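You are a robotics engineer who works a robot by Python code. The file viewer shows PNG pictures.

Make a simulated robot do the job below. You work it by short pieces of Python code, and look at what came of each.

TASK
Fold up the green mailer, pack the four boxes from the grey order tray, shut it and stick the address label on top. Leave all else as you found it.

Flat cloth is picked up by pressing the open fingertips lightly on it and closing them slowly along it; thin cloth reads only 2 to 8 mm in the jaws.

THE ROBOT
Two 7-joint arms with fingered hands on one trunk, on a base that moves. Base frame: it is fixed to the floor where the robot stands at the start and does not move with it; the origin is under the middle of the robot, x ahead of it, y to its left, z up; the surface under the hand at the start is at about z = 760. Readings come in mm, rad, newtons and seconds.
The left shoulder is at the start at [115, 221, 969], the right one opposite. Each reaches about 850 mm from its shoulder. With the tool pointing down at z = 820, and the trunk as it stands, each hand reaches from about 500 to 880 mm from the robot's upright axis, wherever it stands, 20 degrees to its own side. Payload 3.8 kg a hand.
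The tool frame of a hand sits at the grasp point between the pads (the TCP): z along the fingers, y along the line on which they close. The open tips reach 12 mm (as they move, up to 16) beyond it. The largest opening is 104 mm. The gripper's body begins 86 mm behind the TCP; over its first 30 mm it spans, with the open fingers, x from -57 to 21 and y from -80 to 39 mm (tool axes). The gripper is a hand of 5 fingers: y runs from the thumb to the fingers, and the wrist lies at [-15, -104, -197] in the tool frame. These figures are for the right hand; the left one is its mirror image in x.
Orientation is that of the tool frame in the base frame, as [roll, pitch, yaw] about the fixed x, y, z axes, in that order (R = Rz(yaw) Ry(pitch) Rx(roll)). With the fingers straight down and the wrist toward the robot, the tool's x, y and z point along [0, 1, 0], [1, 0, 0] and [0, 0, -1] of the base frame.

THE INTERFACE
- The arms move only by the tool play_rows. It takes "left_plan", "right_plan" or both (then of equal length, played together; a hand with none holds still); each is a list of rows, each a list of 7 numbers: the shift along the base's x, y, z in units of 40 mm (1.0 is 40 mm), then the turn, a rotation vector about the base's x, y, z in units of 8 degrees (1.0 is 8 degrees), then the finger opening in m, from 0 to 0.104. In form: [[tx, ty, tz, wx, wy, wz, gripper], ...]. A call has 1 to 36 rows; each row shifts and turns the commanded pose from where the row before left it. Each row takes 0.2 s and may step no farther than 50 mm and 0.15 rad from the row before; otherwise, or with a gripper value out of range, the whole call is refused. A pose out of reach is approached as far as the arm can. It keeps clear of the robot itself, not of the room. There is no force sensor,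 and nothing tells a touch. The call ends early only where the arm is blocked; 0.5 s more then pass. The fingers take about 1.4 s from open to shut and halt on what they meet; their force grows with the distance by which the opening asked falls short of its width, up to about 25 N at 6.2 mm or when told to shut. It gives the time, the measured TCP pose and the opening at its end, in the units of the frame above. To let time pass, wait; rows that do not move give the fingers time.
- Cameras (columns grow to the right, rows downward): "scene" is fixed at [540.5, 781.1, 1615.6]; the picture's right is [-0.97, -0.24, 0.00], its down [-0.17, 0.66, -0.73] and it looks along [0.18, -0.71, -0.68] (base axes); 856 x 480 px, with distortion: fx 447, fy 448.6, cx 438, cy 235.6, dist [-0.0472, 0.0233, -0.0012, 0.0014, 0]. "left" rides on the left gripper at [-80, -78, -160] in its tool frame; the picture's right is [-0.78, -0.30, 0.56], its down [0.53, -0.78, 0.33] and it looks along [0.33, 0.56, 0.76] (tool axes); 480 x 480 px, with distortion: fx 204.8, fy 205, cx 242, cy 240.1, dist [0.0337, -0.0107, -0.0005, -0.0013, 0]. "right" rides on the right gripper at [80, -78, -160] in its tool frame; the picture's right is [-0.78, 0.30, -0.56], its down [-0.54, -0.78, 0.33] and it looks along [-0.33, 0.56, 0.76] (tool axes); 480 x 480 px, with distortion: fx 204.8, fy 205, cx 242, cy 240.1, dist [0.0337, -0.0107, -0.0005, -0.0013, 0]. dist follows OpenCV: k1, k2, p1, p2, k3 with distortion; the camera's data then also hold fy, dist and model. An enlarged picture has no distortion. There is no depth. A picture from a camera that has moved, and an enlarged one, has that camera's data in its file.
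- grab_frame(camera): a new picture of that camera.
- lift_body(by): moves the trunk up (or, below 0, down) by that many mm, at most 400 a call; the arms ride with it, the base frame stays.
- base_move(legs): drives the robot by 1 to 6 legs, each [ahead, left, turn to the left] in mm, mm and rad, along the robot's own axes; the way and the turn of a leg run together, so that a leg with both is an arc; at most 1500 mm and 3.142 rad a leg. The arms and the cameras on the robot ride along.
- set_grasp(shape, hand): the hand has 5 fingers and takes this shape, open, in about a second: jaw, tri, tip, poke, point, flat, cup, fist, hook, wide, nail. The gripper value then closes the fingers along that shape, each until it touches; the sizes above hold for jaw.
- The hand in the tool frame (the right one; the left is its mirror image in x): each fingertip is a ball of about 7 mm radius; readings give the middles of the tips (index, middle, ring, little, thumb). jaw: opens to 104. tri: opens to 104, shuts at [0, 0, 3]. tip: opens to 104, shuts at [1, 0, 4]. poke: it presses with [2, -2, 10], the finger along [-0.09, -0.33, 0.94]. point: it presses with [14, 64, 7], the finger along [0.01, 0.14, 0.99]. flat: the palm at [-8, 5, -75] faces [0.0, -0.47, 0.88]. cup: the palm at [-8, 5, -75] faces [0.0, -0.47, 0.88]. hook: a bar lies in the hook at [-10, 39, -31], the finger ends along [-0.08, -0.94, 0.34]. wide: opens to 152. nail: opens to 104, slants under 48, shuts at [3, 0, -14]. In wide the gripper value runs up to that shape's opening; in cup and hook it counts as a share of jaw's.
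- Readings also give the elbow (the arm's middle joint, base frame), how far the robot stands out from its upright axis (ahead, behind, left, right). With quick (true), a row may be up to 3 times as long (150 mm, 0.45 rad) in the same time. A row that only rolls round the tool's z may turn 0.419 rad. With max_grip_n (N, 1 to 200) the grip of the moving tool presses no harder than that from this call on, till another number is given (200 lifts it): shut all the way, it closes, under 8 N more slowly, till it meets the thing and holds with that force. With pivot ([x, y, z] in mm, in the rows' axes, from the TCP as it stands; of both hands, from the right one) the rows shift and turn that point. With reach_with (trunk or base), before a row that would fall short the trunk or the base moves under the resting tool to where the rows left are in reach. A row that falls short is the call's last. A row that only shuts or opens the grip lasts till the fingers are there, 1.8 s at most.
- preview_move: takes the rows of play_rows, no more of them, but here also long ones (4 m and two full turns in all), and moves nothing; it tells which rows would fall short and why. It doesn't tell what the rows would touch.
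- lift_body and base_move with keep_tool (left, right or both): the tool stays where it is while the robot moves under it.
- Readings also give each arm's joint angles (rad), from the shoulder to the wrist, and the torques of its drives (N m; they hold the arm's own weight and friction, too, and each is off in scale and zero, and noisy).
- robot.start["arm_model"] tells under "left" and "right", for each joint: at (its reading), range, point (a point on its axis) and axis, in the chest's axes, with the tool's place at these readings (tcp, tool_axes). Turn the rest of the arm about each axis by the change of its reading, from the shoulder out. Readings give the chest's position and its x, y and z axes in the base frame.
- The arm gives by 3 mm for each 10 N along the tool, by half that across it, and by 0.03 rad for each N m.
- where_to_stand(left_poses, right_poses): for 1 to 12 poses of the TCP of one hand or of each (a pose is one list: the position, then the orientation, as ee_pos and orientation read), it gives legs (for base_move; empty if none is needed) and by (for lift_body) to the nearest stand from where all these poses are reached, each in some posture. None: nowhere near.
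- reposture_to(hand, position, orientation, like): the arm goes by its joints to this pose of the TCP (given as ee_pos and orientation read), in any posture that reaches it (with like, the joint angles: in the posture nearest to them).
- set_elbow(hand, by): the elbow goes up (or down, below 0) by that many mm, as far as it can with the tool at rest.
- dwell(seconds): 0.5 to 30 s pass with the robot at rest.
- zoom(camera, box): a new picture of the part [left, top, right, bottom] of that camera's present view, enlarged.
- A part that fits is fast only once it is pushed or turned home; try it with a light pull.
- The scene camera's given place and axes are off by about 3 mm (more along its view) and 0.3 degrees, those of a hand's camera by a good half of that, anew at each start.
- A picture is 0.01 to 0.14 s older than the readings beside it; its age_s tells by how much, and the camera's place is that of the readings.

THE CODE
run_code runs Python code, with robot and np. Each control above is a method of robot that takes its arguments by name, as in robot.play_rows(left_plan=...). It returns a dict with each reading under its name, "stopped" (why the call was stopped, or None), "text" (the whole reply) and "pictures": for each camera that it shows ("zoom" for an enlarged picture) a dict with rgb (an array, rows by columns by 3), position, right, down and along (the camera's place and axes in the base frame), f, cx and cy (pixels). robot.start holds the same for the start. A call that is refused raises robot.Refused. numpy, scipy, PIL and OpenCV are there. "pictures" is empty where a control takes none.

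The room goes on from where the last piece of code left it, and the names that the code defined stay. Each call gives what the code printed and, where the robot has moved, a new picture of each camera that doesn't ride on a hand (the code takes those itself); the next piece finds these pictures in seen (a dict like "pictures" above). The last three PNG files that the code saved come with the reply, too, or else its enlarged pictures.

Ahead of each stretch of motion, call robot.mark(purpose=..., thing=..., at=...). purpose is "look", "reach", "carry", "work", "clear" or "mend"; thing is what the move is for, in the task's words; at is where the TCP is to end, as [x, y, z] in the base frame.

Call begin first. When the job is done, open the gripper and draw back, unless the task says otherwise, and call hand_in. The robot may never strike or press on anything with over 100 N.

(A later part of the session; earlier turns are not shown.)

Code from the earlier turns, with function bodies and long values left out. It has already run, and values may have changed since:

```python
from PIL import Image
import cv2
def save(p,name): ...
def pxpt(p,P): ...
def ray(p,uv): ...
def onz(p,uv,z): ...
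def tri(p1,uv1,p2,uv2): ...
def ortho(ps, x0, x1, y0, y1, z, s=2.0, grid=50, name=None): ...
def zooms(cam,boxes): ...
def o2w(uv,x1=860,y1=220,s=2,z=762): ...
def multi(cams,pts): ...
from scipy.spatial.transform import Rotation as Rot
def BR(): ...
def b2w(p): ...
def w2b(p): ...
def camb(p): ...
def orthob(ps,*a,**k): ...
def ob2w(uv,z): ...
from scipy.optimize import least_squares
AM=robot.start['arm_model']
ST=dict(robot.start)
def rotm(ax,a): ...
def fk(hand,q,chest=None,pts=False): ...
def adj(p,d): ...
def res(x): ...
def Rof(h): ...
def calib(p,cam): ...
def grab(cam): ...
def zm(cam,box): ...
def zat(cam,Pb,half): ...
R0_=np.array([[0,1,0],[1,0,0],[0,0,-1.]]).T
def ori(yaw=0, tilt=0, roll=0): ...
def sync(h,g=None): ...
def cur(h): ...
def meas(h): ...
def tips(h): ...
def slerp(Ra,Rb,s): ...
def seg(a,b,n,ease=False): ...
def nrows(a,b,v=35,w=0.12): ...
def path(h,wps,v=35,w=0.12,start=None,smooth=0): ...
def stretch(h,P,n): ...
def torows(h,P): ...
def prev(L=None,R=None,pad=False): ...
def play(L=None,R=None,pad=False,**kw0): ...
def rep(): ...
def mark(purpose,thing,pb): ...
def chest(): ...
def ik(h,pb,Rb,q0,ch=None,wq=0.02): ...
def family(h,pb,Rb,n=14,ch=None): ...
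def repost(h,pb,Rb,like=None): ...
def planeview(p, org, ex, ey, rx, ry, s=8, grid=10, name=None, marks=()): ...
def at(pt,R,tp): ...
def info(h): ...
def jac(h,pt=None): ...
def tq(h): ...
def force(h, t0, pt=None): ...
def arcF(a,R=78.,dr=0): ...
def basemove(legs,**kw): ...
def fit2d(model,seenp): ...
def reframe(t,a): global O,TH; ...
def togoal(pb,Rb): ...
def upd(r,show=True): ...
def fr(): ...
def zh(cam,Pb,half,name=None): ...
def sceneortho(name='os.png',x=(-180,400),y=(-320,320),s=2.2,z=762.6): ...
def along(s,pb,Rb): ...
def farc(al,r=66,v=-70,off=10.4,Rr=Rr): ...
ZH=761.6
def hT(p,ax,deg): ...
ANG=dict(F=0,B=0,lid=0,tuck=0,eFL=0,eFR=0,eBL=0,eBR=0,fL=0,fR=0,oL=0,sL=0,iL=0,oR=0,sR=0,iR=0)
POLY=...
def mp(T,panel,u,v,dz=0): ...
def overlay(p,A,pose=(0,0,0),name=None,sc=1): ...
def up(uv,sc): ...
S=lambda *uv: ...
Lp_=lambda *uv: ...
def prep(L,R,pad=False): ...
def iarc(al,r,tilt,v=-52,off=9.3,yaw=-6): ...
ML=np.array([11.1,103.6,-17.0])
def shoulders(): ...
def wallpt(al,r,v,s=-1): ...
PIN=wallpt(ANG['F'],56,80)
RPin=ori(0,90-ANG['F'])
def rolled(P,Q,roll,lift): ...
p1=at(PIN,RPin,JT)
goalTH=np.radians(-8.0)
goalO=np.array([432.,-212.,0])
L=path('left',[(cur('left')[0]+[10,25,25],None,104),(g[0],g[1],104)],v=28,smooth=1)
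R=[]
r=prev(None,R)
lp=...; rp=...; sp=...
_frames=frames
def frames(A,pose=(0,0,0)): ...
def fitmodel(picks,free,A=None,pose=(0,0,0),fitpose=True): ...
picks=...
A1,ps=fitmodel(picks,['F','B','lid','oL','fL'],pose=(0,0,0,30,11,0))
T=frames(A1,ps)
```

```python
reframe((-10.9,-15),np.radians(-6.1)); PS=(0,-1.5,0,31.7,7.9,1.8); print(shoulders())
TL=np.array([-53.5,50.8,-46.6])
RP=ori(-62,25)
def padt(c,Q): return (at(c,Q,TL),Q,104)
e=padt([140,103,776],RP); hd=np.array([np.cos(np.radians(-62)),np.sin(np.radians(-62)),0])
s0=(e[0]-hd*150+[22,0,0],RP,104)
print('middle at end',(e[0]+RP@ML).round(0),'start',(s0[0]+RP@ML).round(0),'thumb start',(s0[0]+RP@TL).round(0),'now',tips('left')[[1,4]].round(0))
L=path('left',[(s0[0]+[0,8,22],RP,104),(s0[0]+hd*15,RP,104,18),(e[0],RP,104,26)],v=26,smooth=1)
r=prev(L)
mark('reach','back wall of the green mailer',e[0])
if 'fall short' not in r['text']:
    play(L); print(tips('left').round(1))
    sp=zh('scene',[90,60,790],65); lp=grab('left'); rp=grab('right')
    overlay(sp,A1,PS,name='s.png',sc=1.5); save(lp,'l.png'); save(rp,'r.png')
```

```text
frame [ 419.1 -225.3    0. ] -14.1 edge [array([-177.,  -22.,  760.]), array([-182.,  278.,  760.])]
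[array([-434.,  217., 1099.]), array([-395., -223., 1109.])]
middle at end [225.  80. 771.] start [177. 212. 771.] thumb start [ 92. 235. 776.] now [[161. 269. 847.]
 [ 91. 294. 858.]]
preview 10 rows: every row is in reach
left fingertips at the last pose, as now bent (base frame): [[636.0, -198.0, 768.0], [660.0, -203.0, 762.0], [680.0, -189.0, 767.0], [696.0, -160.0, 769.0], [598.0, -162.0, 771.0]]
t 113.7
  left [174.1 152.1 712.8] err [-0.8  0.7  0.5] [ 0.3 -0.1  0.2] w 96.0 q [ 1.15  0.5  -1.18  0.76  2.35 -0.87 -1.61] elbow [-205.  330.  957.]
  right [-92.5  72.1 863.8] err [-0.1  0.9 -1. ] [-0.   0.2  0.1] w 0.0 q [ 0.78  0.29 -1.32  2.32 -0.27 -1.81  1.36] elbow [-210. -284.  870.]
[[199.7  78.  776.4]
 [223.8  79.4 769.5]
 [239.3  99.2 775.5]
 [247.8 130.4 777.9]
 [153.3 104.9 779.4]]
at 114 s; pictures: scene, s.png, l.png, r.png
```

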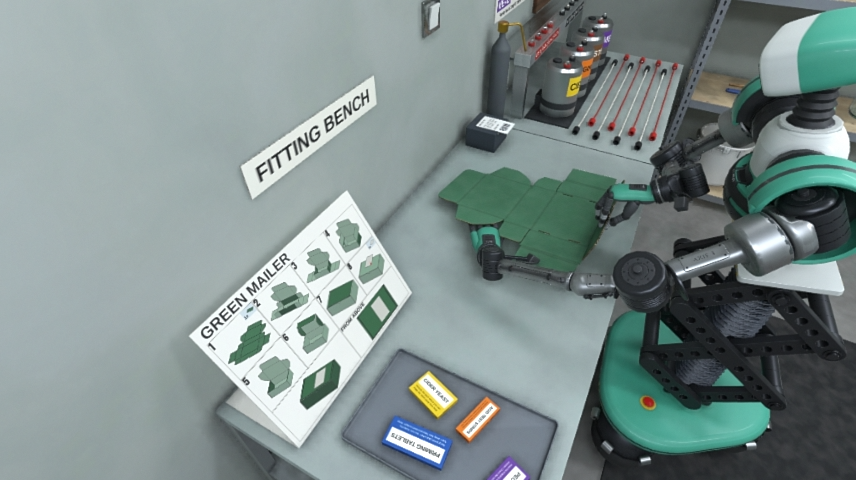

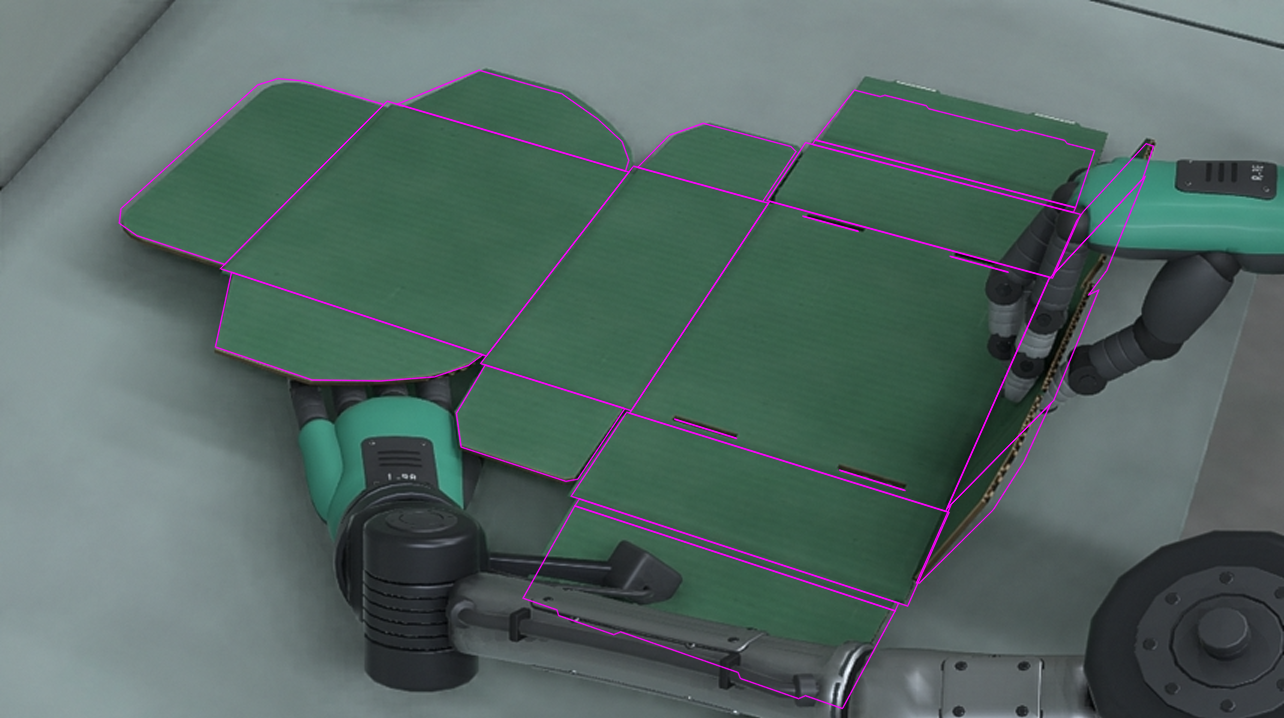

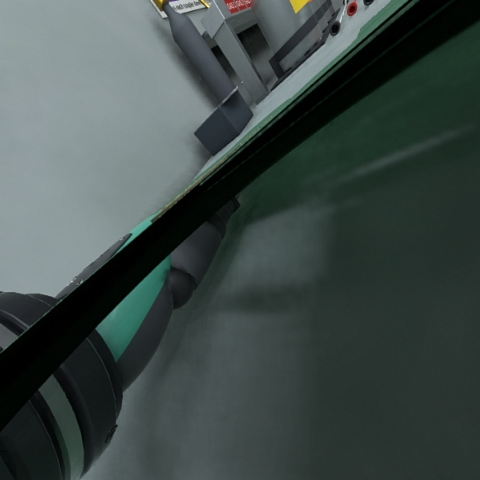

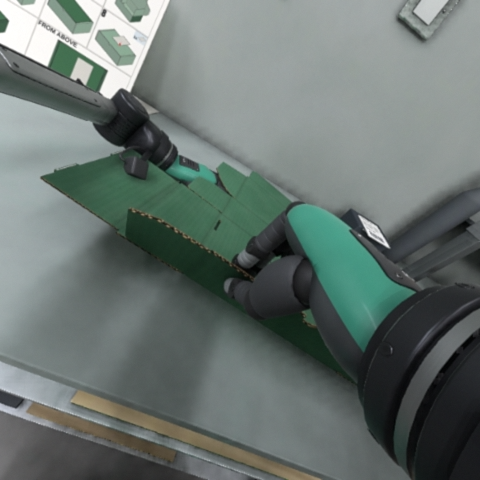

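```python
TL=np.array(ST['left_fingertips'][4]); print(ST['left_fingertips'])
def barc(al,r,Q,v=103,off=9.3):
    a=np.radians(al); return padt([76.5+r*np.cos(a)+off*np.sin(a),v,ZH+r*np.sin(a)-off*np.cos(a)],Q)
T=frames(A1,PS); hc=mp(T,'floor',-76.5,0); print(hc)
d=cur('right'); Rx=rotm([1,0,0],np.radians(-8.5)); tgt=(Rx@(d[0]-hc)+[-76.5,0,ZH],Rx@d[1],0); print(tgt[0],Rot.from_matrix(tgt[1]@ori(0,18).T).as_rotvec()*57.3)
R=seg(d,tgt,5,ease=True); L=seg(cur('left'),barc(28,64,ori(-66,25)),5,ease=True)
r=prev(L,R)
mark('carry','green mailer',tgt[0])
if 'fall short' not in r['text']:
    play(L,R)
    sp=zh('scene',[60,40,790],60); rp=grab('right'); overlay(sp,ANG,name='s.png',sc=1.5); overlay(rp,ANG,name='r.png',sc=2)
```

```text
[[-12.2, 97.0, -25.3], [9.6, 103.3, -14.7], [32.7, 96.6, -24.3], [54.9, 76.2, -36.3], [-40.4, 56.9, -47.2]]
[-76.46225187  -1.83026867 795.68011804]
[-92.43751202  82.46607041 819.14729338] [2.52331579 0.54691879 6.00208841]
preview 5 rows: every row is in reach
left fingertips at the last pose, as now bent (base frame): [[617.0, -198.0, 772.0], [641.0, -205.0, 766.0], [662.0, -192.0, 772.0], [679.0, -164.0, 774.0], [582.0, -159.0, 776.0]]
right fingertips at the last pose, as now bent (base frame): [[358.0, -119.0, 810.0], [356.0, -135.0, 810.0], [351.0, -150.0, 812.0], [345.0, -165.0, 824.0], [346.0, -122.0, 808.0]]
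t 115.2
  left [160.4 150.2 716.8] err [-1.   1.9  0.2] [-0.1 -0.1  0. ] w 0.0 q [ 1.15  0.51 -1.18  0.78  2.35 -0.94 -1.63] elbow [-205.  336.  957.]
  right [-92.3  82.9 820.2] err [0.2 0.4 1.1] [0.2 0.1 0.2] w 0.0 q [ 0.8   0.23 -1.4   2.17 -0.31 -1.83  1.34] elbow [-209. -269.  864.]
at 115 s; pictures: scene, s.png, r.png
```

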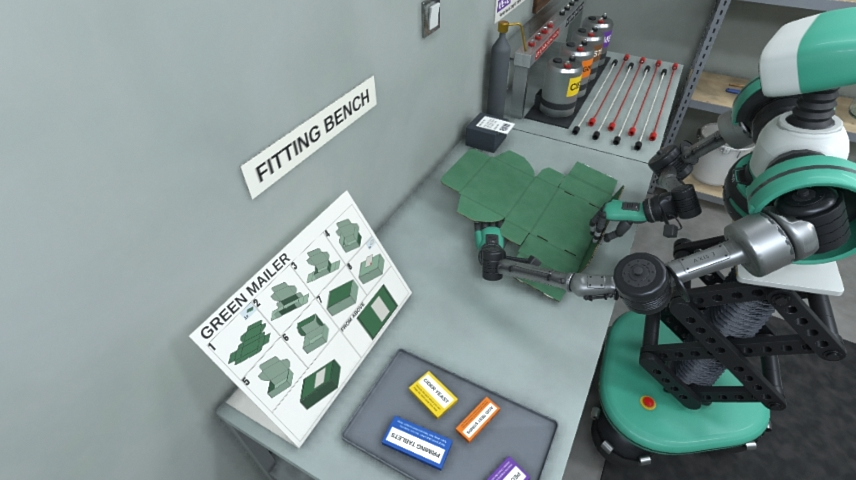

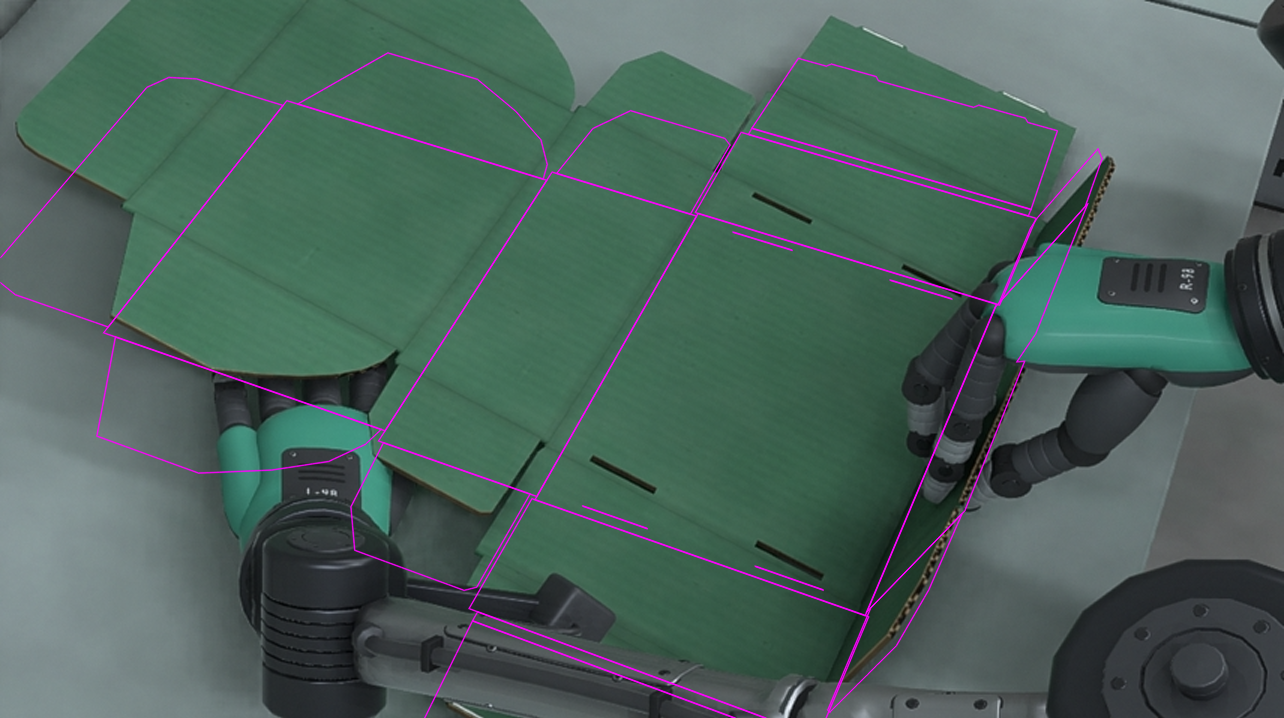

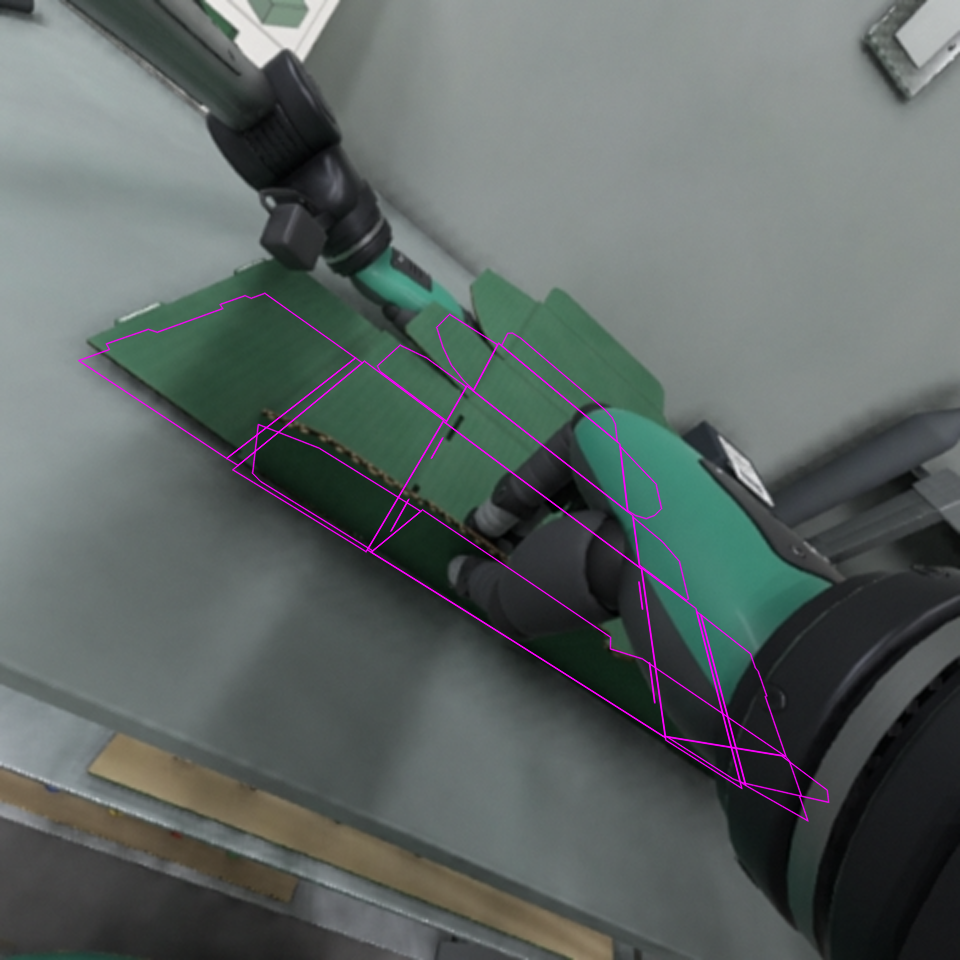

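```python
picks=[(sp,S(753,194),'floor',56,-114),(sp,S(811,221),'floor',24.7,-114),(sp,S(903,266),'floor',-25,-114),(sp,S(591,458),'floor',56,113.5),(sp,S(655,490),'floor',24.7,113.5),(sp,S(756,543),'floor',-25,113.5),(sp,S(823,577),'floor',-56.4,113.5),
 (sp,S(831,16),'iR',70.7,-281.3),(sp,S(1076,129),'iR',-70.7,-281.3),(rp,up((87,343),2),'iL',-70.7,281.3),(sp,S(112,317),'fL',273,178),(sp,S(396,352),'lid',156,110),(sp,S(123,207),'lid',304,110),(sp,S(576,107),'lid',156,-110),(rp,up((265,412),2),'eFL',-136.5,190),(sp,S(1112,159),'eFR',-136.5,-190)]
A1,ps=fitmodel(picks,['F','B','lid','oL','oR'],pose=(0,0,0,15,0,-12))
T=frames(A1,ps); print([mp(T,'floor',u,v).round(1) for u,v in ((-76.5,120),(-76.5,-120),(76.5,120))]); print(ST['left_fingertips'],tips('left').round(1),tips('right').round(1))
overlay(sp,A1,ps,name='s.png',sc=1.5);
```

```text
pose [ -1.7  -0.4  -1.6  16.3   0.4 -10.5] {'F': 79.8, 'B': 0.9, 'lid': -1.3, 'oL': -0.3, 'oR': 1.7} res [0.4 0.4 0.4 0.4 0.3 0.3 0.7 0.4 0.3 1.2 0.5 2.  0.2 1.7 1.4 1.6]
[array([-73.6, 121.7, 765.5]), array([ -80.2, -118.2,  762.6]), array([ 76.8, 117.3, 793.2])]
[[-12.2, 97.0, -25.3], [9.6, 103.3, -14.7], [32.7, 96.6, -24.3], [54.9, 76.2, -36.3], [-40.4, 56.9, -47.2]] [[180.6  74.8 780.9]
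 [204.6  74.4 774. ]
 [221.6  93.1 779.9]
 [232.3 123.6 782.1]
 [136.3 105.  783.7]] [[ -87.8   88.3  818.4]
 [ -87.6   72.3  817.9]
 [ -89.1   55.3  820.4]
 [ -91.2   40.2  831. ]
 [-100.2   82.5  815. ]]
at 115 s; pictures: s.png
```

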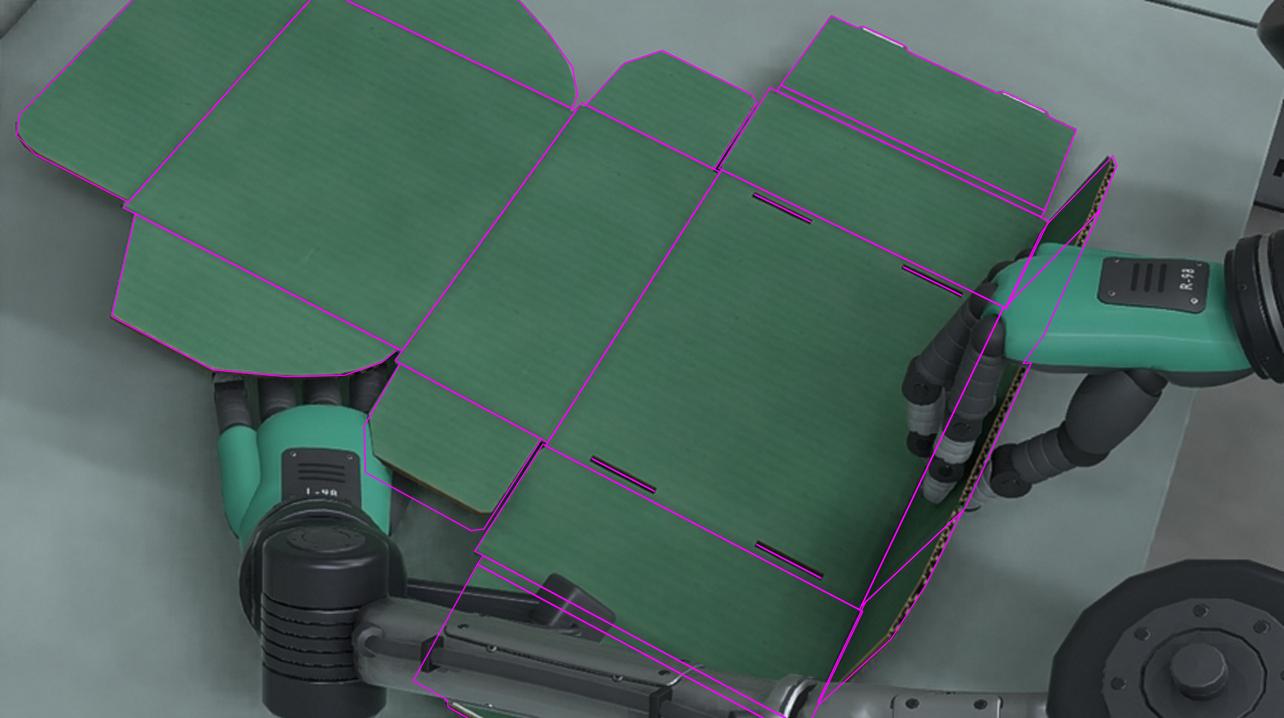

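```python
reframe((-0.5,0),np.radians(-1.6))
HPR=np.array([-52,80,769.5]); HRR=ori(2,0)
d=cur('right'); t0R0=tq('right')
R=[(d[0]+[6,0,2],slerp(d[1],HRR,0.1),22),(d[0]+[14,0,1],slerp(d[1],HRR,0.3),44),(np.array([-69,81,812.]),slerp(d[1],HRR,0.55),60),(np.array([-62,80,799.]),slerp(d[1],HRR,0.8),60),(np.array([-56,80,787.]),HRR,60),(np.array([-53,80,778.]),HRR,60),(HPR+[0,0,3],HRR,60),(HPR,HRR,60)]
r=prev(None,R)
mark('work','back wall of the green mailer',HPR)
if 'fall short' not in r['text']:
    play(None,R); print(tq('right'),t0R0,tips('right').round(1),tips('left').round(1))
    sp=zh('scene',[60,40,800],65); rp=grab('right'); A2=dict(ANG,F=88,B=22); overlay(sp,A2,name='s.png',sc=1.5); overlay(rp,A2,name='r.png',sc=2)
```

```text
frame [ 418.6 -225.2    0. ] -15.7 edge [array([-176.,  -27.,  760.]), array([-189.,  273.,  760.])]
preview 8 rows: every row is in reach
right fingertips at the last pose, as now bent (base frame): [[399.0, -131.0, 759.0], [395.0, -146.0, 760.0], [389.0, -162.0, 764.0], [384.0, -175.0, 776.0], [386.0, -133.0, 761.0]]
t 117.3
  left [156.5 155.  714.7] err [-1.3  2.3 -1.9] [0.1 0.1 0.1] w 96.2 q [ 1.15  0.51 -1.18  0.78  2.34 -0.93 -1.63] elbow [-215.  328.  959.]
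  right [-53.   81.2 777.9] err [-1.   1.2  8.4] [ 0.7 -1.1  0.1] w 59.0 q [ 0.78  0.15 -1.19  1.92 -0.03 -1.79  1.26] elbow [-201. -252.  865.]
[ 5.44  0.75  1.59 -0.79  0.41 -0.1  -0.04] [ 9.73 -2.35  4.06  5.58 -0.47  0.43  0.04] [[-15.5  88.4 774.5]
 [-17.7  71.7 775.4]
 [-15.   55.3 779. ]
 [-12.9  39.4 790.8]
 [-90.8  80.  774.2]] [[179.2  80.8 776.2]
 [203.   80.3 771.4]
 [220.8  98.8 776.2]
 [229.3 130.2 779.7]
 [133.8 108.9 781.4]]
at 117 s; pictures: scene, s.png, r.png
```

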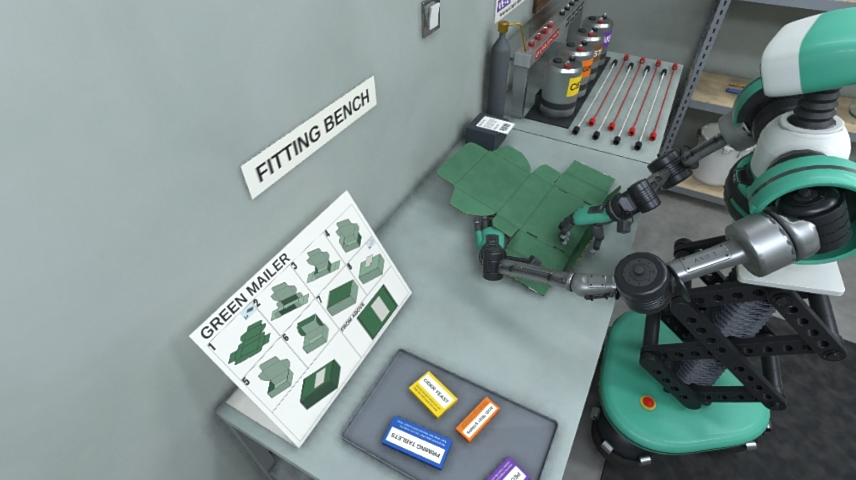

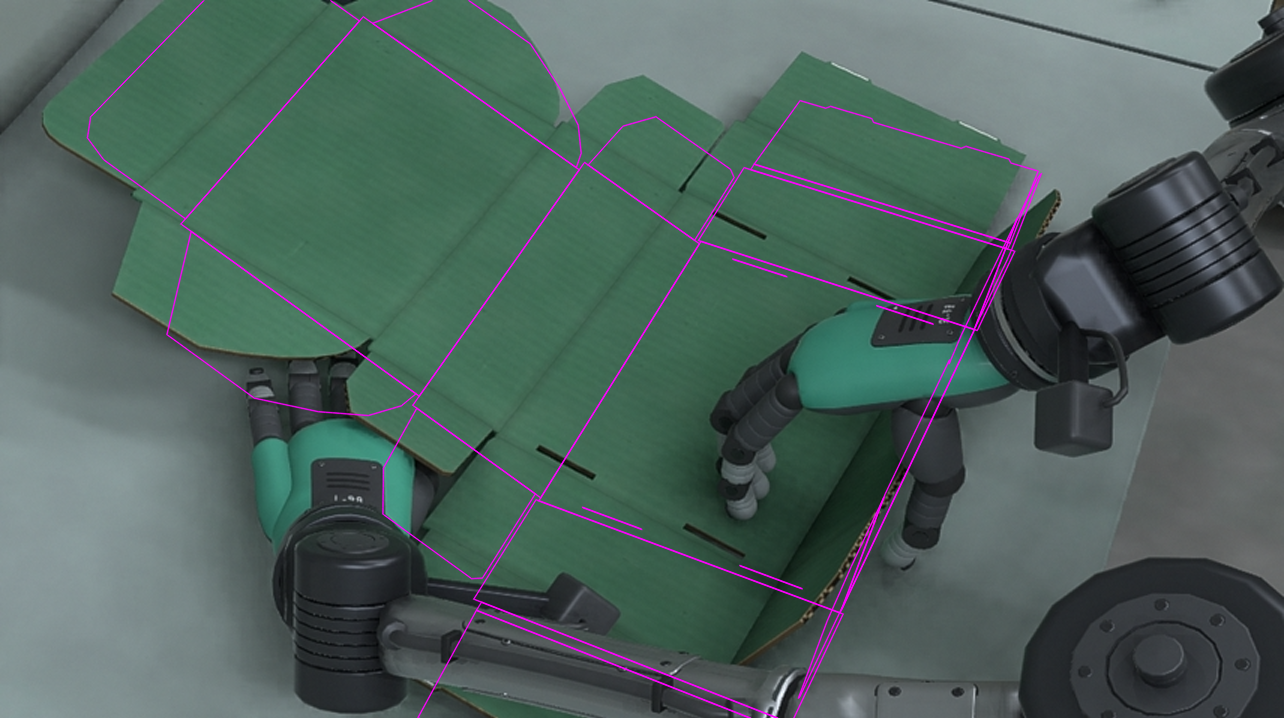

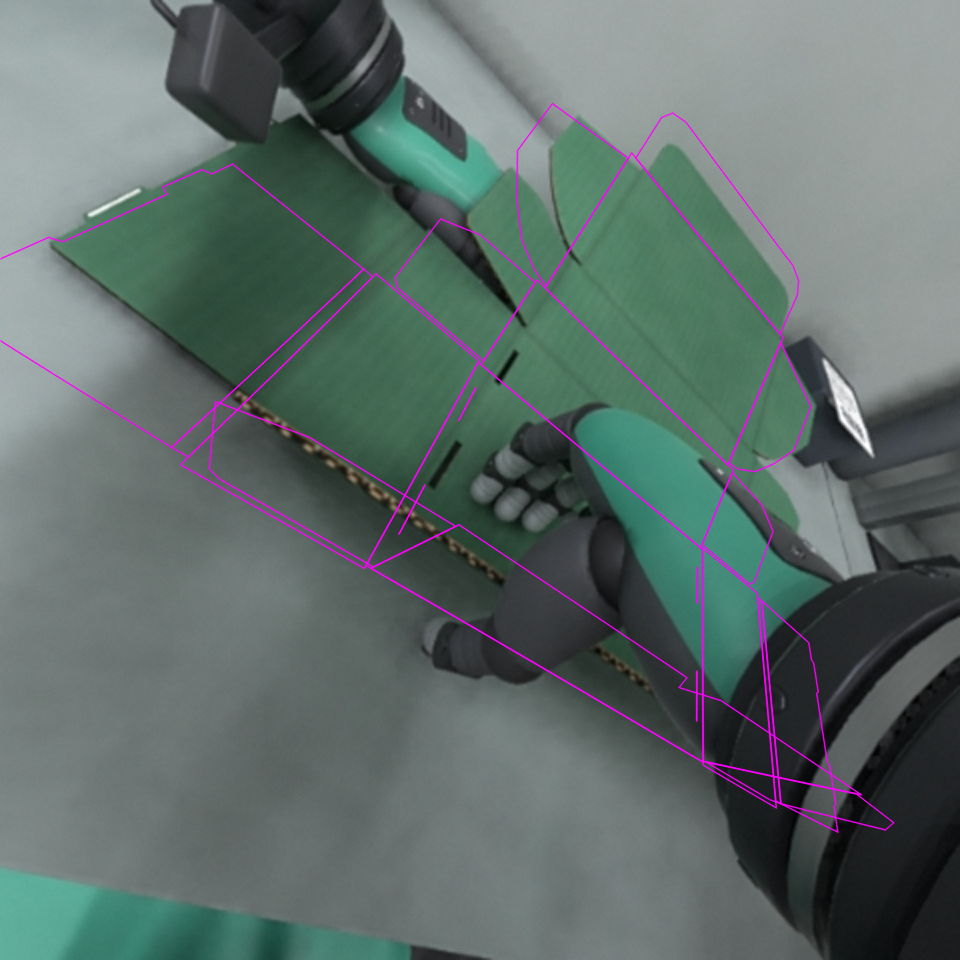

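```python
import inspect
print(POLY)
sc=grab('scene'); save(sc,'sc.png')
u,v=pxpt(sc,b2w([30,0,780]))[0]; print(u,v)
sp=zm('scene',[u-170,v-95,u+170,v+95]); save(sp,'sp.png')
rp=grab('right'); lp=grab('left')
im=np.hstack([cv2.resize(np.asarray(lp['rgb']),None,fx=1.7,fy=1.7,interpolation=cv2.INTER_CUBIC),cv2.resize(np.asarray(rp['rgb']),None,fx=1.7,fy=1.7,interpolation=cv2.INTER_CUBIC)])
Image.fromarray(im).save('hands.png')
rep(); print(tips('left').round(0)); print(tips('right').round(0))
print(np.asarray(sp['rgb']).shape)
```

```text
{'floor': [(-76.5, -120.5), (-76.5, 120.5), (76.5, 120.5), (76.5, -120.5)], 'F': [(-76.5, -118), (-76.5, 118), (-154.5, 118), (-154.5, 10.5), (-144, 0), (-154.5, -10.5), (-154.5, -118)], 'B': [(76.5, -118), (76.5, 118), (155, 118), (155, -118)], 'lid': [(155, -110), (155, 110), (304, 110), (304, -110)], 'tuck': [(304, -105), (304, 105), (356, 105), (370, 99), (376.5, 85), (376.5, -85), (370, -99), (356, -105)], 'eBL': [(79.8, 118), (79.8, 185.5), (84, 190), (136.5, 190), (149, 165), (152.5, 118)], 'eFL': [(-79.8, 118), (-79.8, 185.5), (-84, 190), (-136.5, 190), (-149, 165), (-152.5, 118)], 'fL': [(157, 110), (159.5, 123), (170, 142), (191, 160), (220, 178), (273, 178), (297.5, 110)], 'oL': [(-78, 120.5), (-78, 199.4), (78, 199.4), (78, 120.5)], 'sL': [(-74, 199.4), (-74, 205.6), (74, 205.6), (74, 199.4)], 'iL': [(-74, 205.6), (-70.7, 281.3), (-55, 281.3), (-53, 284.6), (-28, 284.6), (-26, 281.3), (26, 281.3), (28, 284.6), (53, 284.6), (55, 281.3), (70.7, 281.3), (74, 205.6)], 'eBR': [(79.8, -118), (79.8, -185.5), (84, -190), (136.5, -190), (149, -165), (152.5, -118)], 'eFR': [(-79.8, -118), (-79.8, -185.5), (-84, -190), (-136.5, -190), (-149, -165), (-152.5, -118)], 'fR': [(157, -110), (159.5, -123), (170, -142), (191, -160), (220, -178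), (273, -178), (297.5, -110)], 'oR': [(-78, -120.5), (-78, -199.4), (78, -199.4), (78, -120.5)], 'sR': [(-74, -199.4), (-74, -205.6), (74, -205.6), (74, -199.4)], 'iR': [(-74, -205.6), (-70.7, -281.3), (-55, -281.3), (-53, -284.6), (-28, -284.6), (-26, -281.3), (26, -281.3), (28, -284.6), (53, -284.6), (55, -281.3), (70.7, -281.3), (74, -205.6)]}
559.0689221122507 217.12684522378922
t 117.3
  left [156.5 155.  714.7] err [-1.3  2.3 -1.9] [0.1 0.1 0.1] w 96.2 q [ 1.15  0.51 -1.18  0.78  2.34 -0.93 -1.63] elbow [-215.  328.  959.]
  right [-53.   81.2 777.9] err [-1.   1.2  8.4] [ 0.7 -1.1  0.1] w 59.0 q [ 0.78  0.15 -1.19  1.92 -0.03 -1.79  1.26] elbow [-201. -252.  865.]
[[179.  81. 776.]
 [203.  80. 771.]
 [221.  99. 776.]
 [229. 130. 780.]
 [134. 109. 781.]]
[[-16.  88. 775.]
 [-18.  72. 775.]
 [-15.  55. 779.]
 [-13.  39. 791.]
 [-91.  80. 774.]]
(479, 856, 3)
at 117 s; pictures: sc.png, sp.png, hands.png
```

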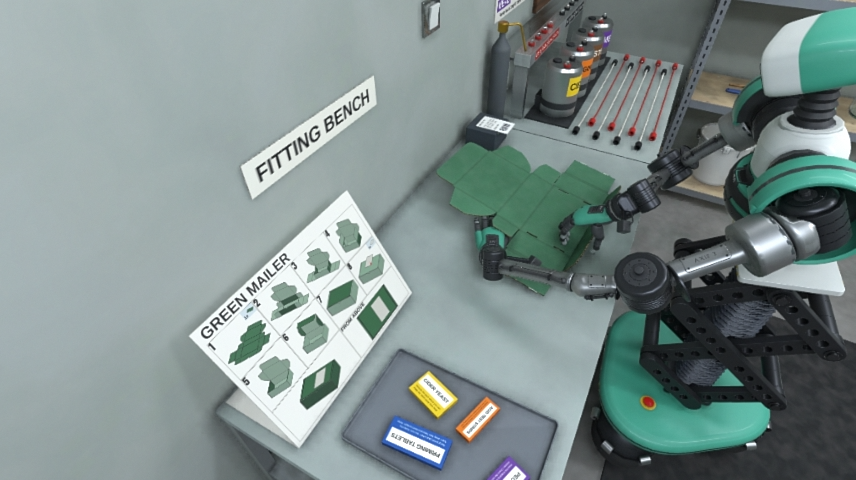

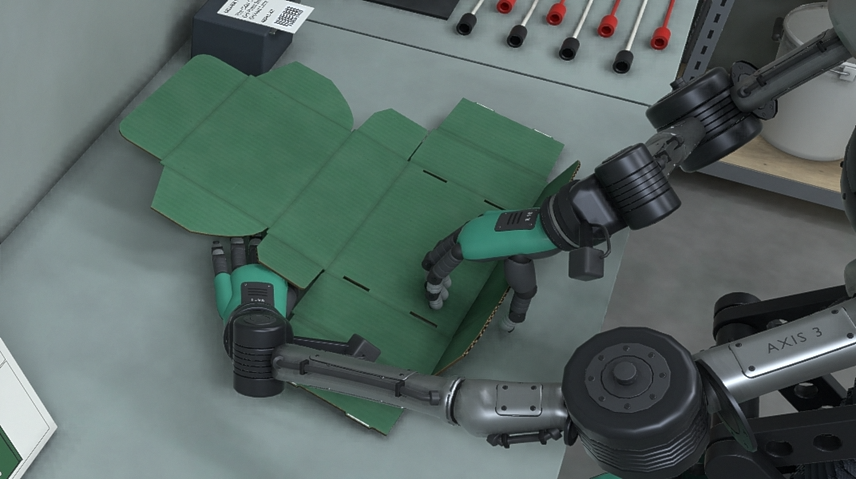

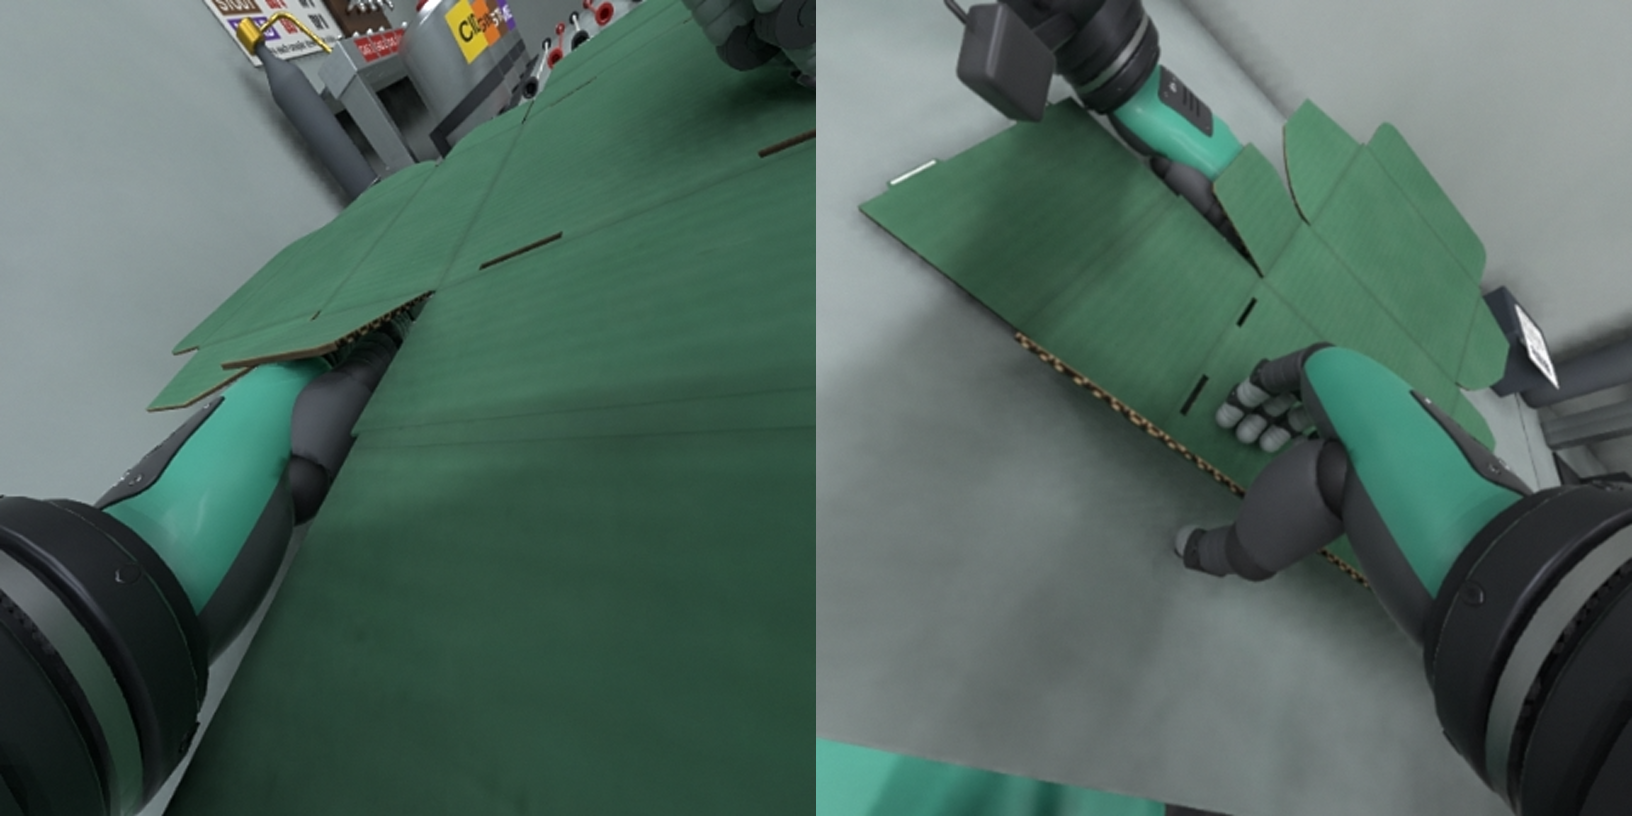

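```python
H=lambda u,v: up((u if u<816 else u-816,v),1.7)
picks=[(sp,(424,170),'floor',56,-114),(sp,(447,182),'floor',25,-114),(sp,(485,200),'floor',-25,-114),(sp,(344,277),'floor',56,114),(sp,(369,290),'floor',25,114),(sp,(411,312),'floor',-25,114),(sp,(437,326),'floor',-56,114),
(sp,(463,97),'iR',70.7,-281.3),(sp,(563,143),'iR',-70.7,-281.3),(sp,(385,436),'iL',-70.7,281.3),
(lp,H(480,267),'floor',56,114),(lp,H(562,234),'floor',25,114),(lp,H(759,155),'floor',-25,114),
(rp,H(1254,298),'floor',56,114),(rp,H(1239,325),'floor',25,114),(rp,H(1205,376),'floor',-25,114),(rp,H(1184,414),'floor',-56,114),(rp,H(860,208),'iL',-70.7,281.3),
(sp,(162,163),'lid',304,108),(sp,(251,76),'lid',304,-108),(rp,H(1364,143),'lid',304,108),(rp,H(1309,222),'B',155,112),(sp,(578,160),'eFR',-136.5,-190),(rp,H(1016,335),'eFL',-136.5,190)]
A,ps=fitmodel(picks,['B','lid','F','oL','oR'],pose=(25,0,0,10,0,-8))
a=overlay(sp,A,ps,sc=1.5); b=overlay(rp,A,ps,sc=1.5)
Image.fromarray(a).save('ov.png'); Image.fromarray(b).save('ov2.png')
T=frames(A,ps)
for k,u,v in [('floor',-76.5,120),('floor',76.5,120),('floor',76.5,-120),('floor',-76.5,-120),('B',155,118),('tuck',376,85),('tuck',376,-85)]: print(k,u,v,mp(T,k,u,v).round(0))
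```

```text
pose [23.7 -5.1 -3.  12.4 -0.4 -8.4] {'B': 8.2, 'lid': -5.2, 'F': 70.7, 'oL': 0.0, 'oR': 2.2} res [1.2 1.1 1.1 0.4 0.2 0.5 0.3 0.5 2.  1.4 1.6 0.9 1.8 1.2 0.4 1.  1.3 0.6
 2.1 1.6 1.7 0.4 1.2 0.7]
floor -76.5 120 [-46. 119. 763.]
floor 76.5 120 [105. 111. 785.]
floor 76.5 -120 [  93. -129.  785.]
floor -76.5 -120 [ -58. -121.  763.]
B 155 118 [180. 105. 808.]
tuck 376 85 [395.  61. 851.]
tuck 376 -85 [ 386. -109.  851.]
at 117 s; pictures: ov.png, ov2.png
```

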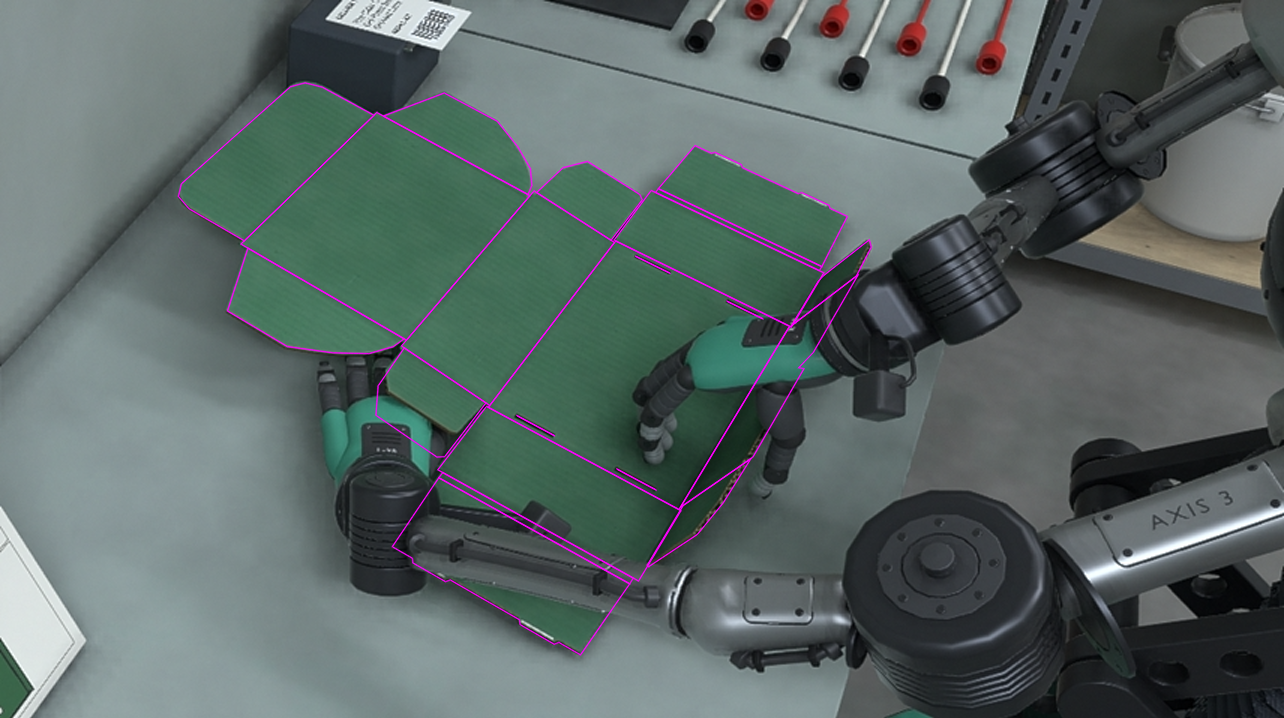

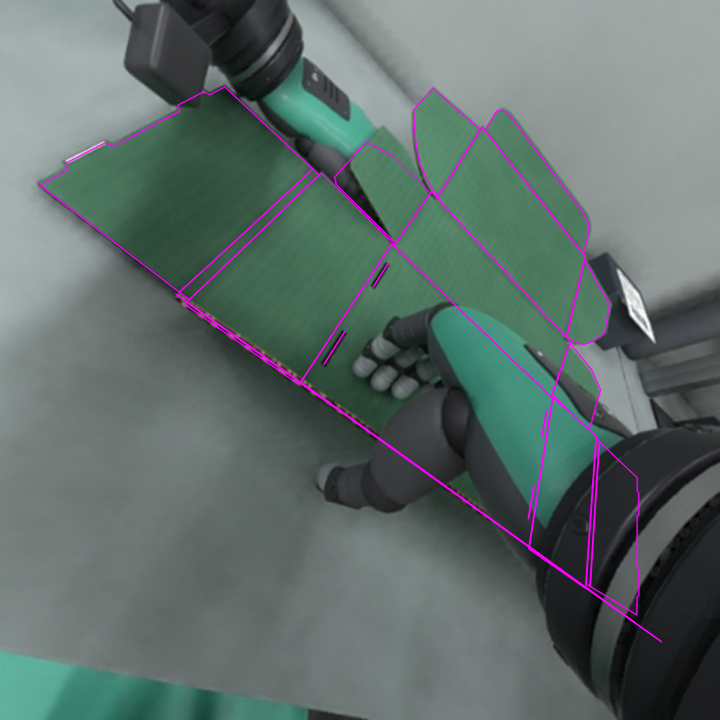

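```python
reframe((24.4,-5.1),np.radians(-3.0))
def ypr(R):
    M=R@R0_.T
    yaw=np.degrees(np.arctan2(M[1,0],M[0,0])); 
    from scipy.optimize import least_squares as ls
    s=ls(lambda x:(ori(*x)-R).ravel(),[yaw,0,0]); return s.x.round(1)
for h in ('left','right'): print(h,cur(h)[0].round(1),ypr(cur(h)[1]),cur(h)[2]); print(tips(h).round(0))
print(shoulders())
```

```text
frame [ 440.7 -236.7    0. ] -18.7 edge [array([-199.,  -33.,  760.]), array([-228.,  266.,  760.])]
left [124.9 164.6 716.6] [-61.4  25.   -0. ] 104.0
[[150.  94. 776.]
 [174.  95. 771.]
 [191. 114. 776.]
 [198. 146. 780.]
 [103. 120. 781.]]
right [-80.7  81.  769.5] [5. 0. 0.] 60.0
[[ -45.   91.  775.]
 [ -46.   75.  775.]
 [ -43.   58.  779.]
 [ -40.   42.  791.]
 [-119.   79.  774.]]
[array([-475.,  185., 1099.]), array([-401., -251., 1109.])]
at 117 s; pictures: none, as the robot has not moved
```

```python
def Qb(al): return ori(np.interp(al,[25,65],[-66,-80]),25)
L1=path('left',[barc(25,64,Qb(25))],v=18)
Rq=ori(3,-3)
R1=[cur('right')]*len(L1)
R2=path('right',[((-78,84,790),Rq,90),((-72,86,790),Rq,104),((-72,86,778),Rq,104),((-72,86,769.5),Rq,104)],v=30)
print(len(L1),len(R2))
La=[barc(a,64,Qb(a)) for a in (32,42,54,66,78)]
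Lb=[barc(a,64,Qb(a)) for a in (90,102,113,122,128,133)]
r=prev(L1+La+Lb)
r=prev(R=R2)
q=ST['left_joint angles'] if 'left_joint angles' in ST else None
print([k for k in ST if k.startswith('left')])
print(np.round(AM['left']['range'],2))
```

```text
3 4
preview 14 rows: left hand would fall short: row 3, 4, 5, 6 (row 3: the arm is stretched; short by 14.0 mm and 0.035 rad; another posture of the arm reaches the last pose; with reach_with the robot looks for a place from which the rows are in reach)
left fingertips at the last pose, as now bent (base frame): [[538.0, -200.0, 802.0], [557.0, -214.0, 798.0], [581.0, -209.0, 802.0], [606.0, -188.0, 805.0], [516.0, -152.0, 807.0]]
preview 4 rows: every row is in reach
right fingertips at the last pose, as now bent (base frame): [[441.0, -138.0, 757.0], [435.0, -153.0, 758.0], [432.0, -170.0, 761.0], [431.0, -185.0, 773.0], [367.0, -122.0, 762.0]]
['left_ee_pos', 'left_orientation', 'left_width', 'left_shape', 'left_fingertips', 'left_joint angles', 'left_joint torques', 'left_elbow', "left joints allow a turn about the tool's z of"]
[[-1.15  2.97]
 [-0.4   2.57]
 [-2.57  2.57]
 [ 0.03  2.51]
 [-2.86  2.86]
 [-2.01  2.01]
 [-3.    3.  ]]
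at 117 s; pictures: scene
```

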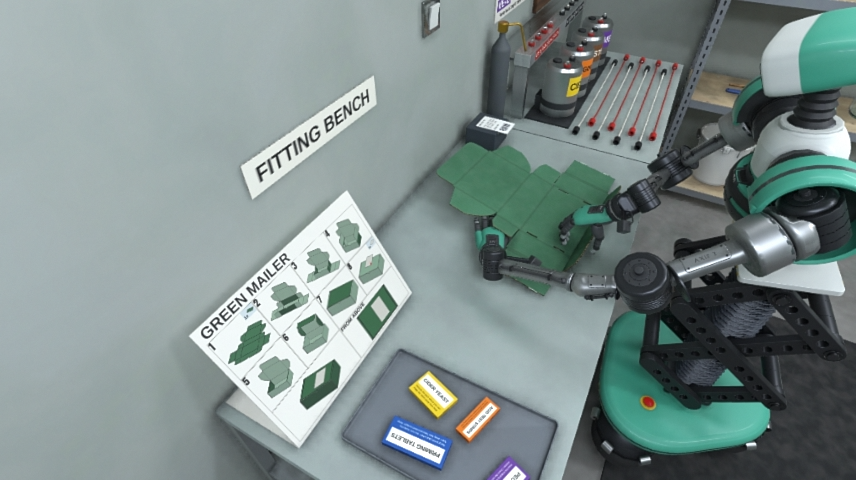

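```python
WL=np.array([15,-104,-197.]); WR=np.array([-15,-104,-197.])
def wd(h,P): 
    w=P[0]+P[1]@(WL if h=='left' else WR); return np.round(np.linalg.norm(w-shoulders()[0 if h=='left' else 1])),w.round(0)
print(wd('left',cur('left')))
for al,r,yaw in [(25,64,-66),(30,55,-61),(30,50,-61),(42,58,-64),(54,62,-68),(66,64,-73),(78,64,-78),(90,64,-80),(133,64,-80)]:
    print(al,r,yaw,wd('left',barc(al,r,ori(yaw,25))))
```

```text
(np.float64(601.0), array([ 53., 328., 851.]))
25 64 -66 (np.float64(645.0), array([104., 317., 848.]))
30 55 -61 (np.float64(618.0), array([ 76., 313., 849.]))
30 50 -61 (np.float64(616.0), array([ 72., 313., 846.]))
42 58 -64 (np.float64(621.0), array([ 84., 315., 861.]))
54 62 -68 (np.float64(626.0), array([ 93., 318., 874.]))
66 64 -73 (np.float64(631.0), array([103., 319., 884.]))
78 64 -78 (np.float64(635.0), array([110., 319., 890.]))
90 64 -80 (np.float64(629.0), array([104., 319., 893.]))
133 64 -80 (np.float64(590.0), array([ 58., 319., 883.]))
at 117 s; pictures: none, as the robot has not moved
```

```python
AL=[30,42,54,66,78,90,105,115,133]; YW=[-60,-62,-63,-65,-68,-73,-78,-80,-80]; RR=[53,57,61,63,64,64,64,64,64]
def bp(al): return barc(al,np.interp(al,AL,RR),ori(np.interp(al,AL,YW),25))
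print([wd('left',bp(a))[0] for a in AL])
L1=path('left',[bp(30)],v=14)
La=[bp(a) for a in (36,45,56,67,78)]
r=prev(L1+La+[bp(a) for a in (90,102,113,122,128,133)])
if 'fall short' not in r['text']:
    mark('work','green mailer: back wall',bp(78)[0])
    Rh=cur('right')
    # left slides out while the right still holds, then the right fingers step back
    play(L1+[L1[-1]]*len(R2),[Rh]*len(L1)+R2)
    info('right')
    sc=grab('scene'); u,v=pxpt(sc,b2w([30,0,780]))[0]
    sp=zm('scene',[u-170,v-95,u+170,v+95]); rp=grab('right')
    A=dict(ANG); A['B']=30
    Image.fromarray(overlay(sp,A,(0,0,0),sc=1.5)).save('ov.png'); Image.fromarray(overlay(rp,A,(0,0,0),sc=1.5)).save('ov2.png')
    print(tips('right').round(0)); print(tips('left').round(0))
```

```text
[np.float64(614.0), np.float64(614.0), np.float64(608.0), np.float64(603.0), np.float64(600.0), np.float64(605.0), np.float64(606.0), np.float64(604.0), np.float64(590.0)]
preview 13 rows: every row is in reach
left fingertips at the last pose, as now bent (base frame): [[538.0, -200.0, 802.0], [557.0, -214.0, 798.0], [581.0, -209.0, 802.0], [606.0, -188.0, 805.0], [516.0, -152.0, 807.0]]
t 119.0
  left [144.1 150.8 712.4] err [-2.1  0.2 -0.8] [0.3 0.1 0.2] w 96.2 q [ 1.18  0.4  -1.17  0.62  2.33 -0.94 -1.65] elbow [-237.  291.  958.]
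  right [-72.2  86.6 779. ] err [-0.2  0.6  9.5] [ 0.1 -2.1  0. ] w 98.0 q [ 0.79  0.1  -1.15  1.86 -0.01 -1.82  1.25] elbow [-210. -242.  868.]
    right z 779.0 err [-0.2  0.6  9.5] tq [5.4, 0.4, 1.67, -0.52, 0.75, -0.18, 0.01] tips [6.6, 57.1, 2.9] [-10.5, 61.3, 2.9] [0.0, -58.7, 2.3]
[[ -16.   96.  775.]
 [ -11.   79.  775.]
 [ -12.   62.  778.]
 [ -13.   46.  797.]
 [-131.   84.  778.]]
[[173.  78. 774.]
 [196.  80. 769.]
 [213. 100. 774.]
 [219. 132. 777.]
 [127. 103. 778.]]
at 119 s; pictures: scene, ov.png, ov2.png
```

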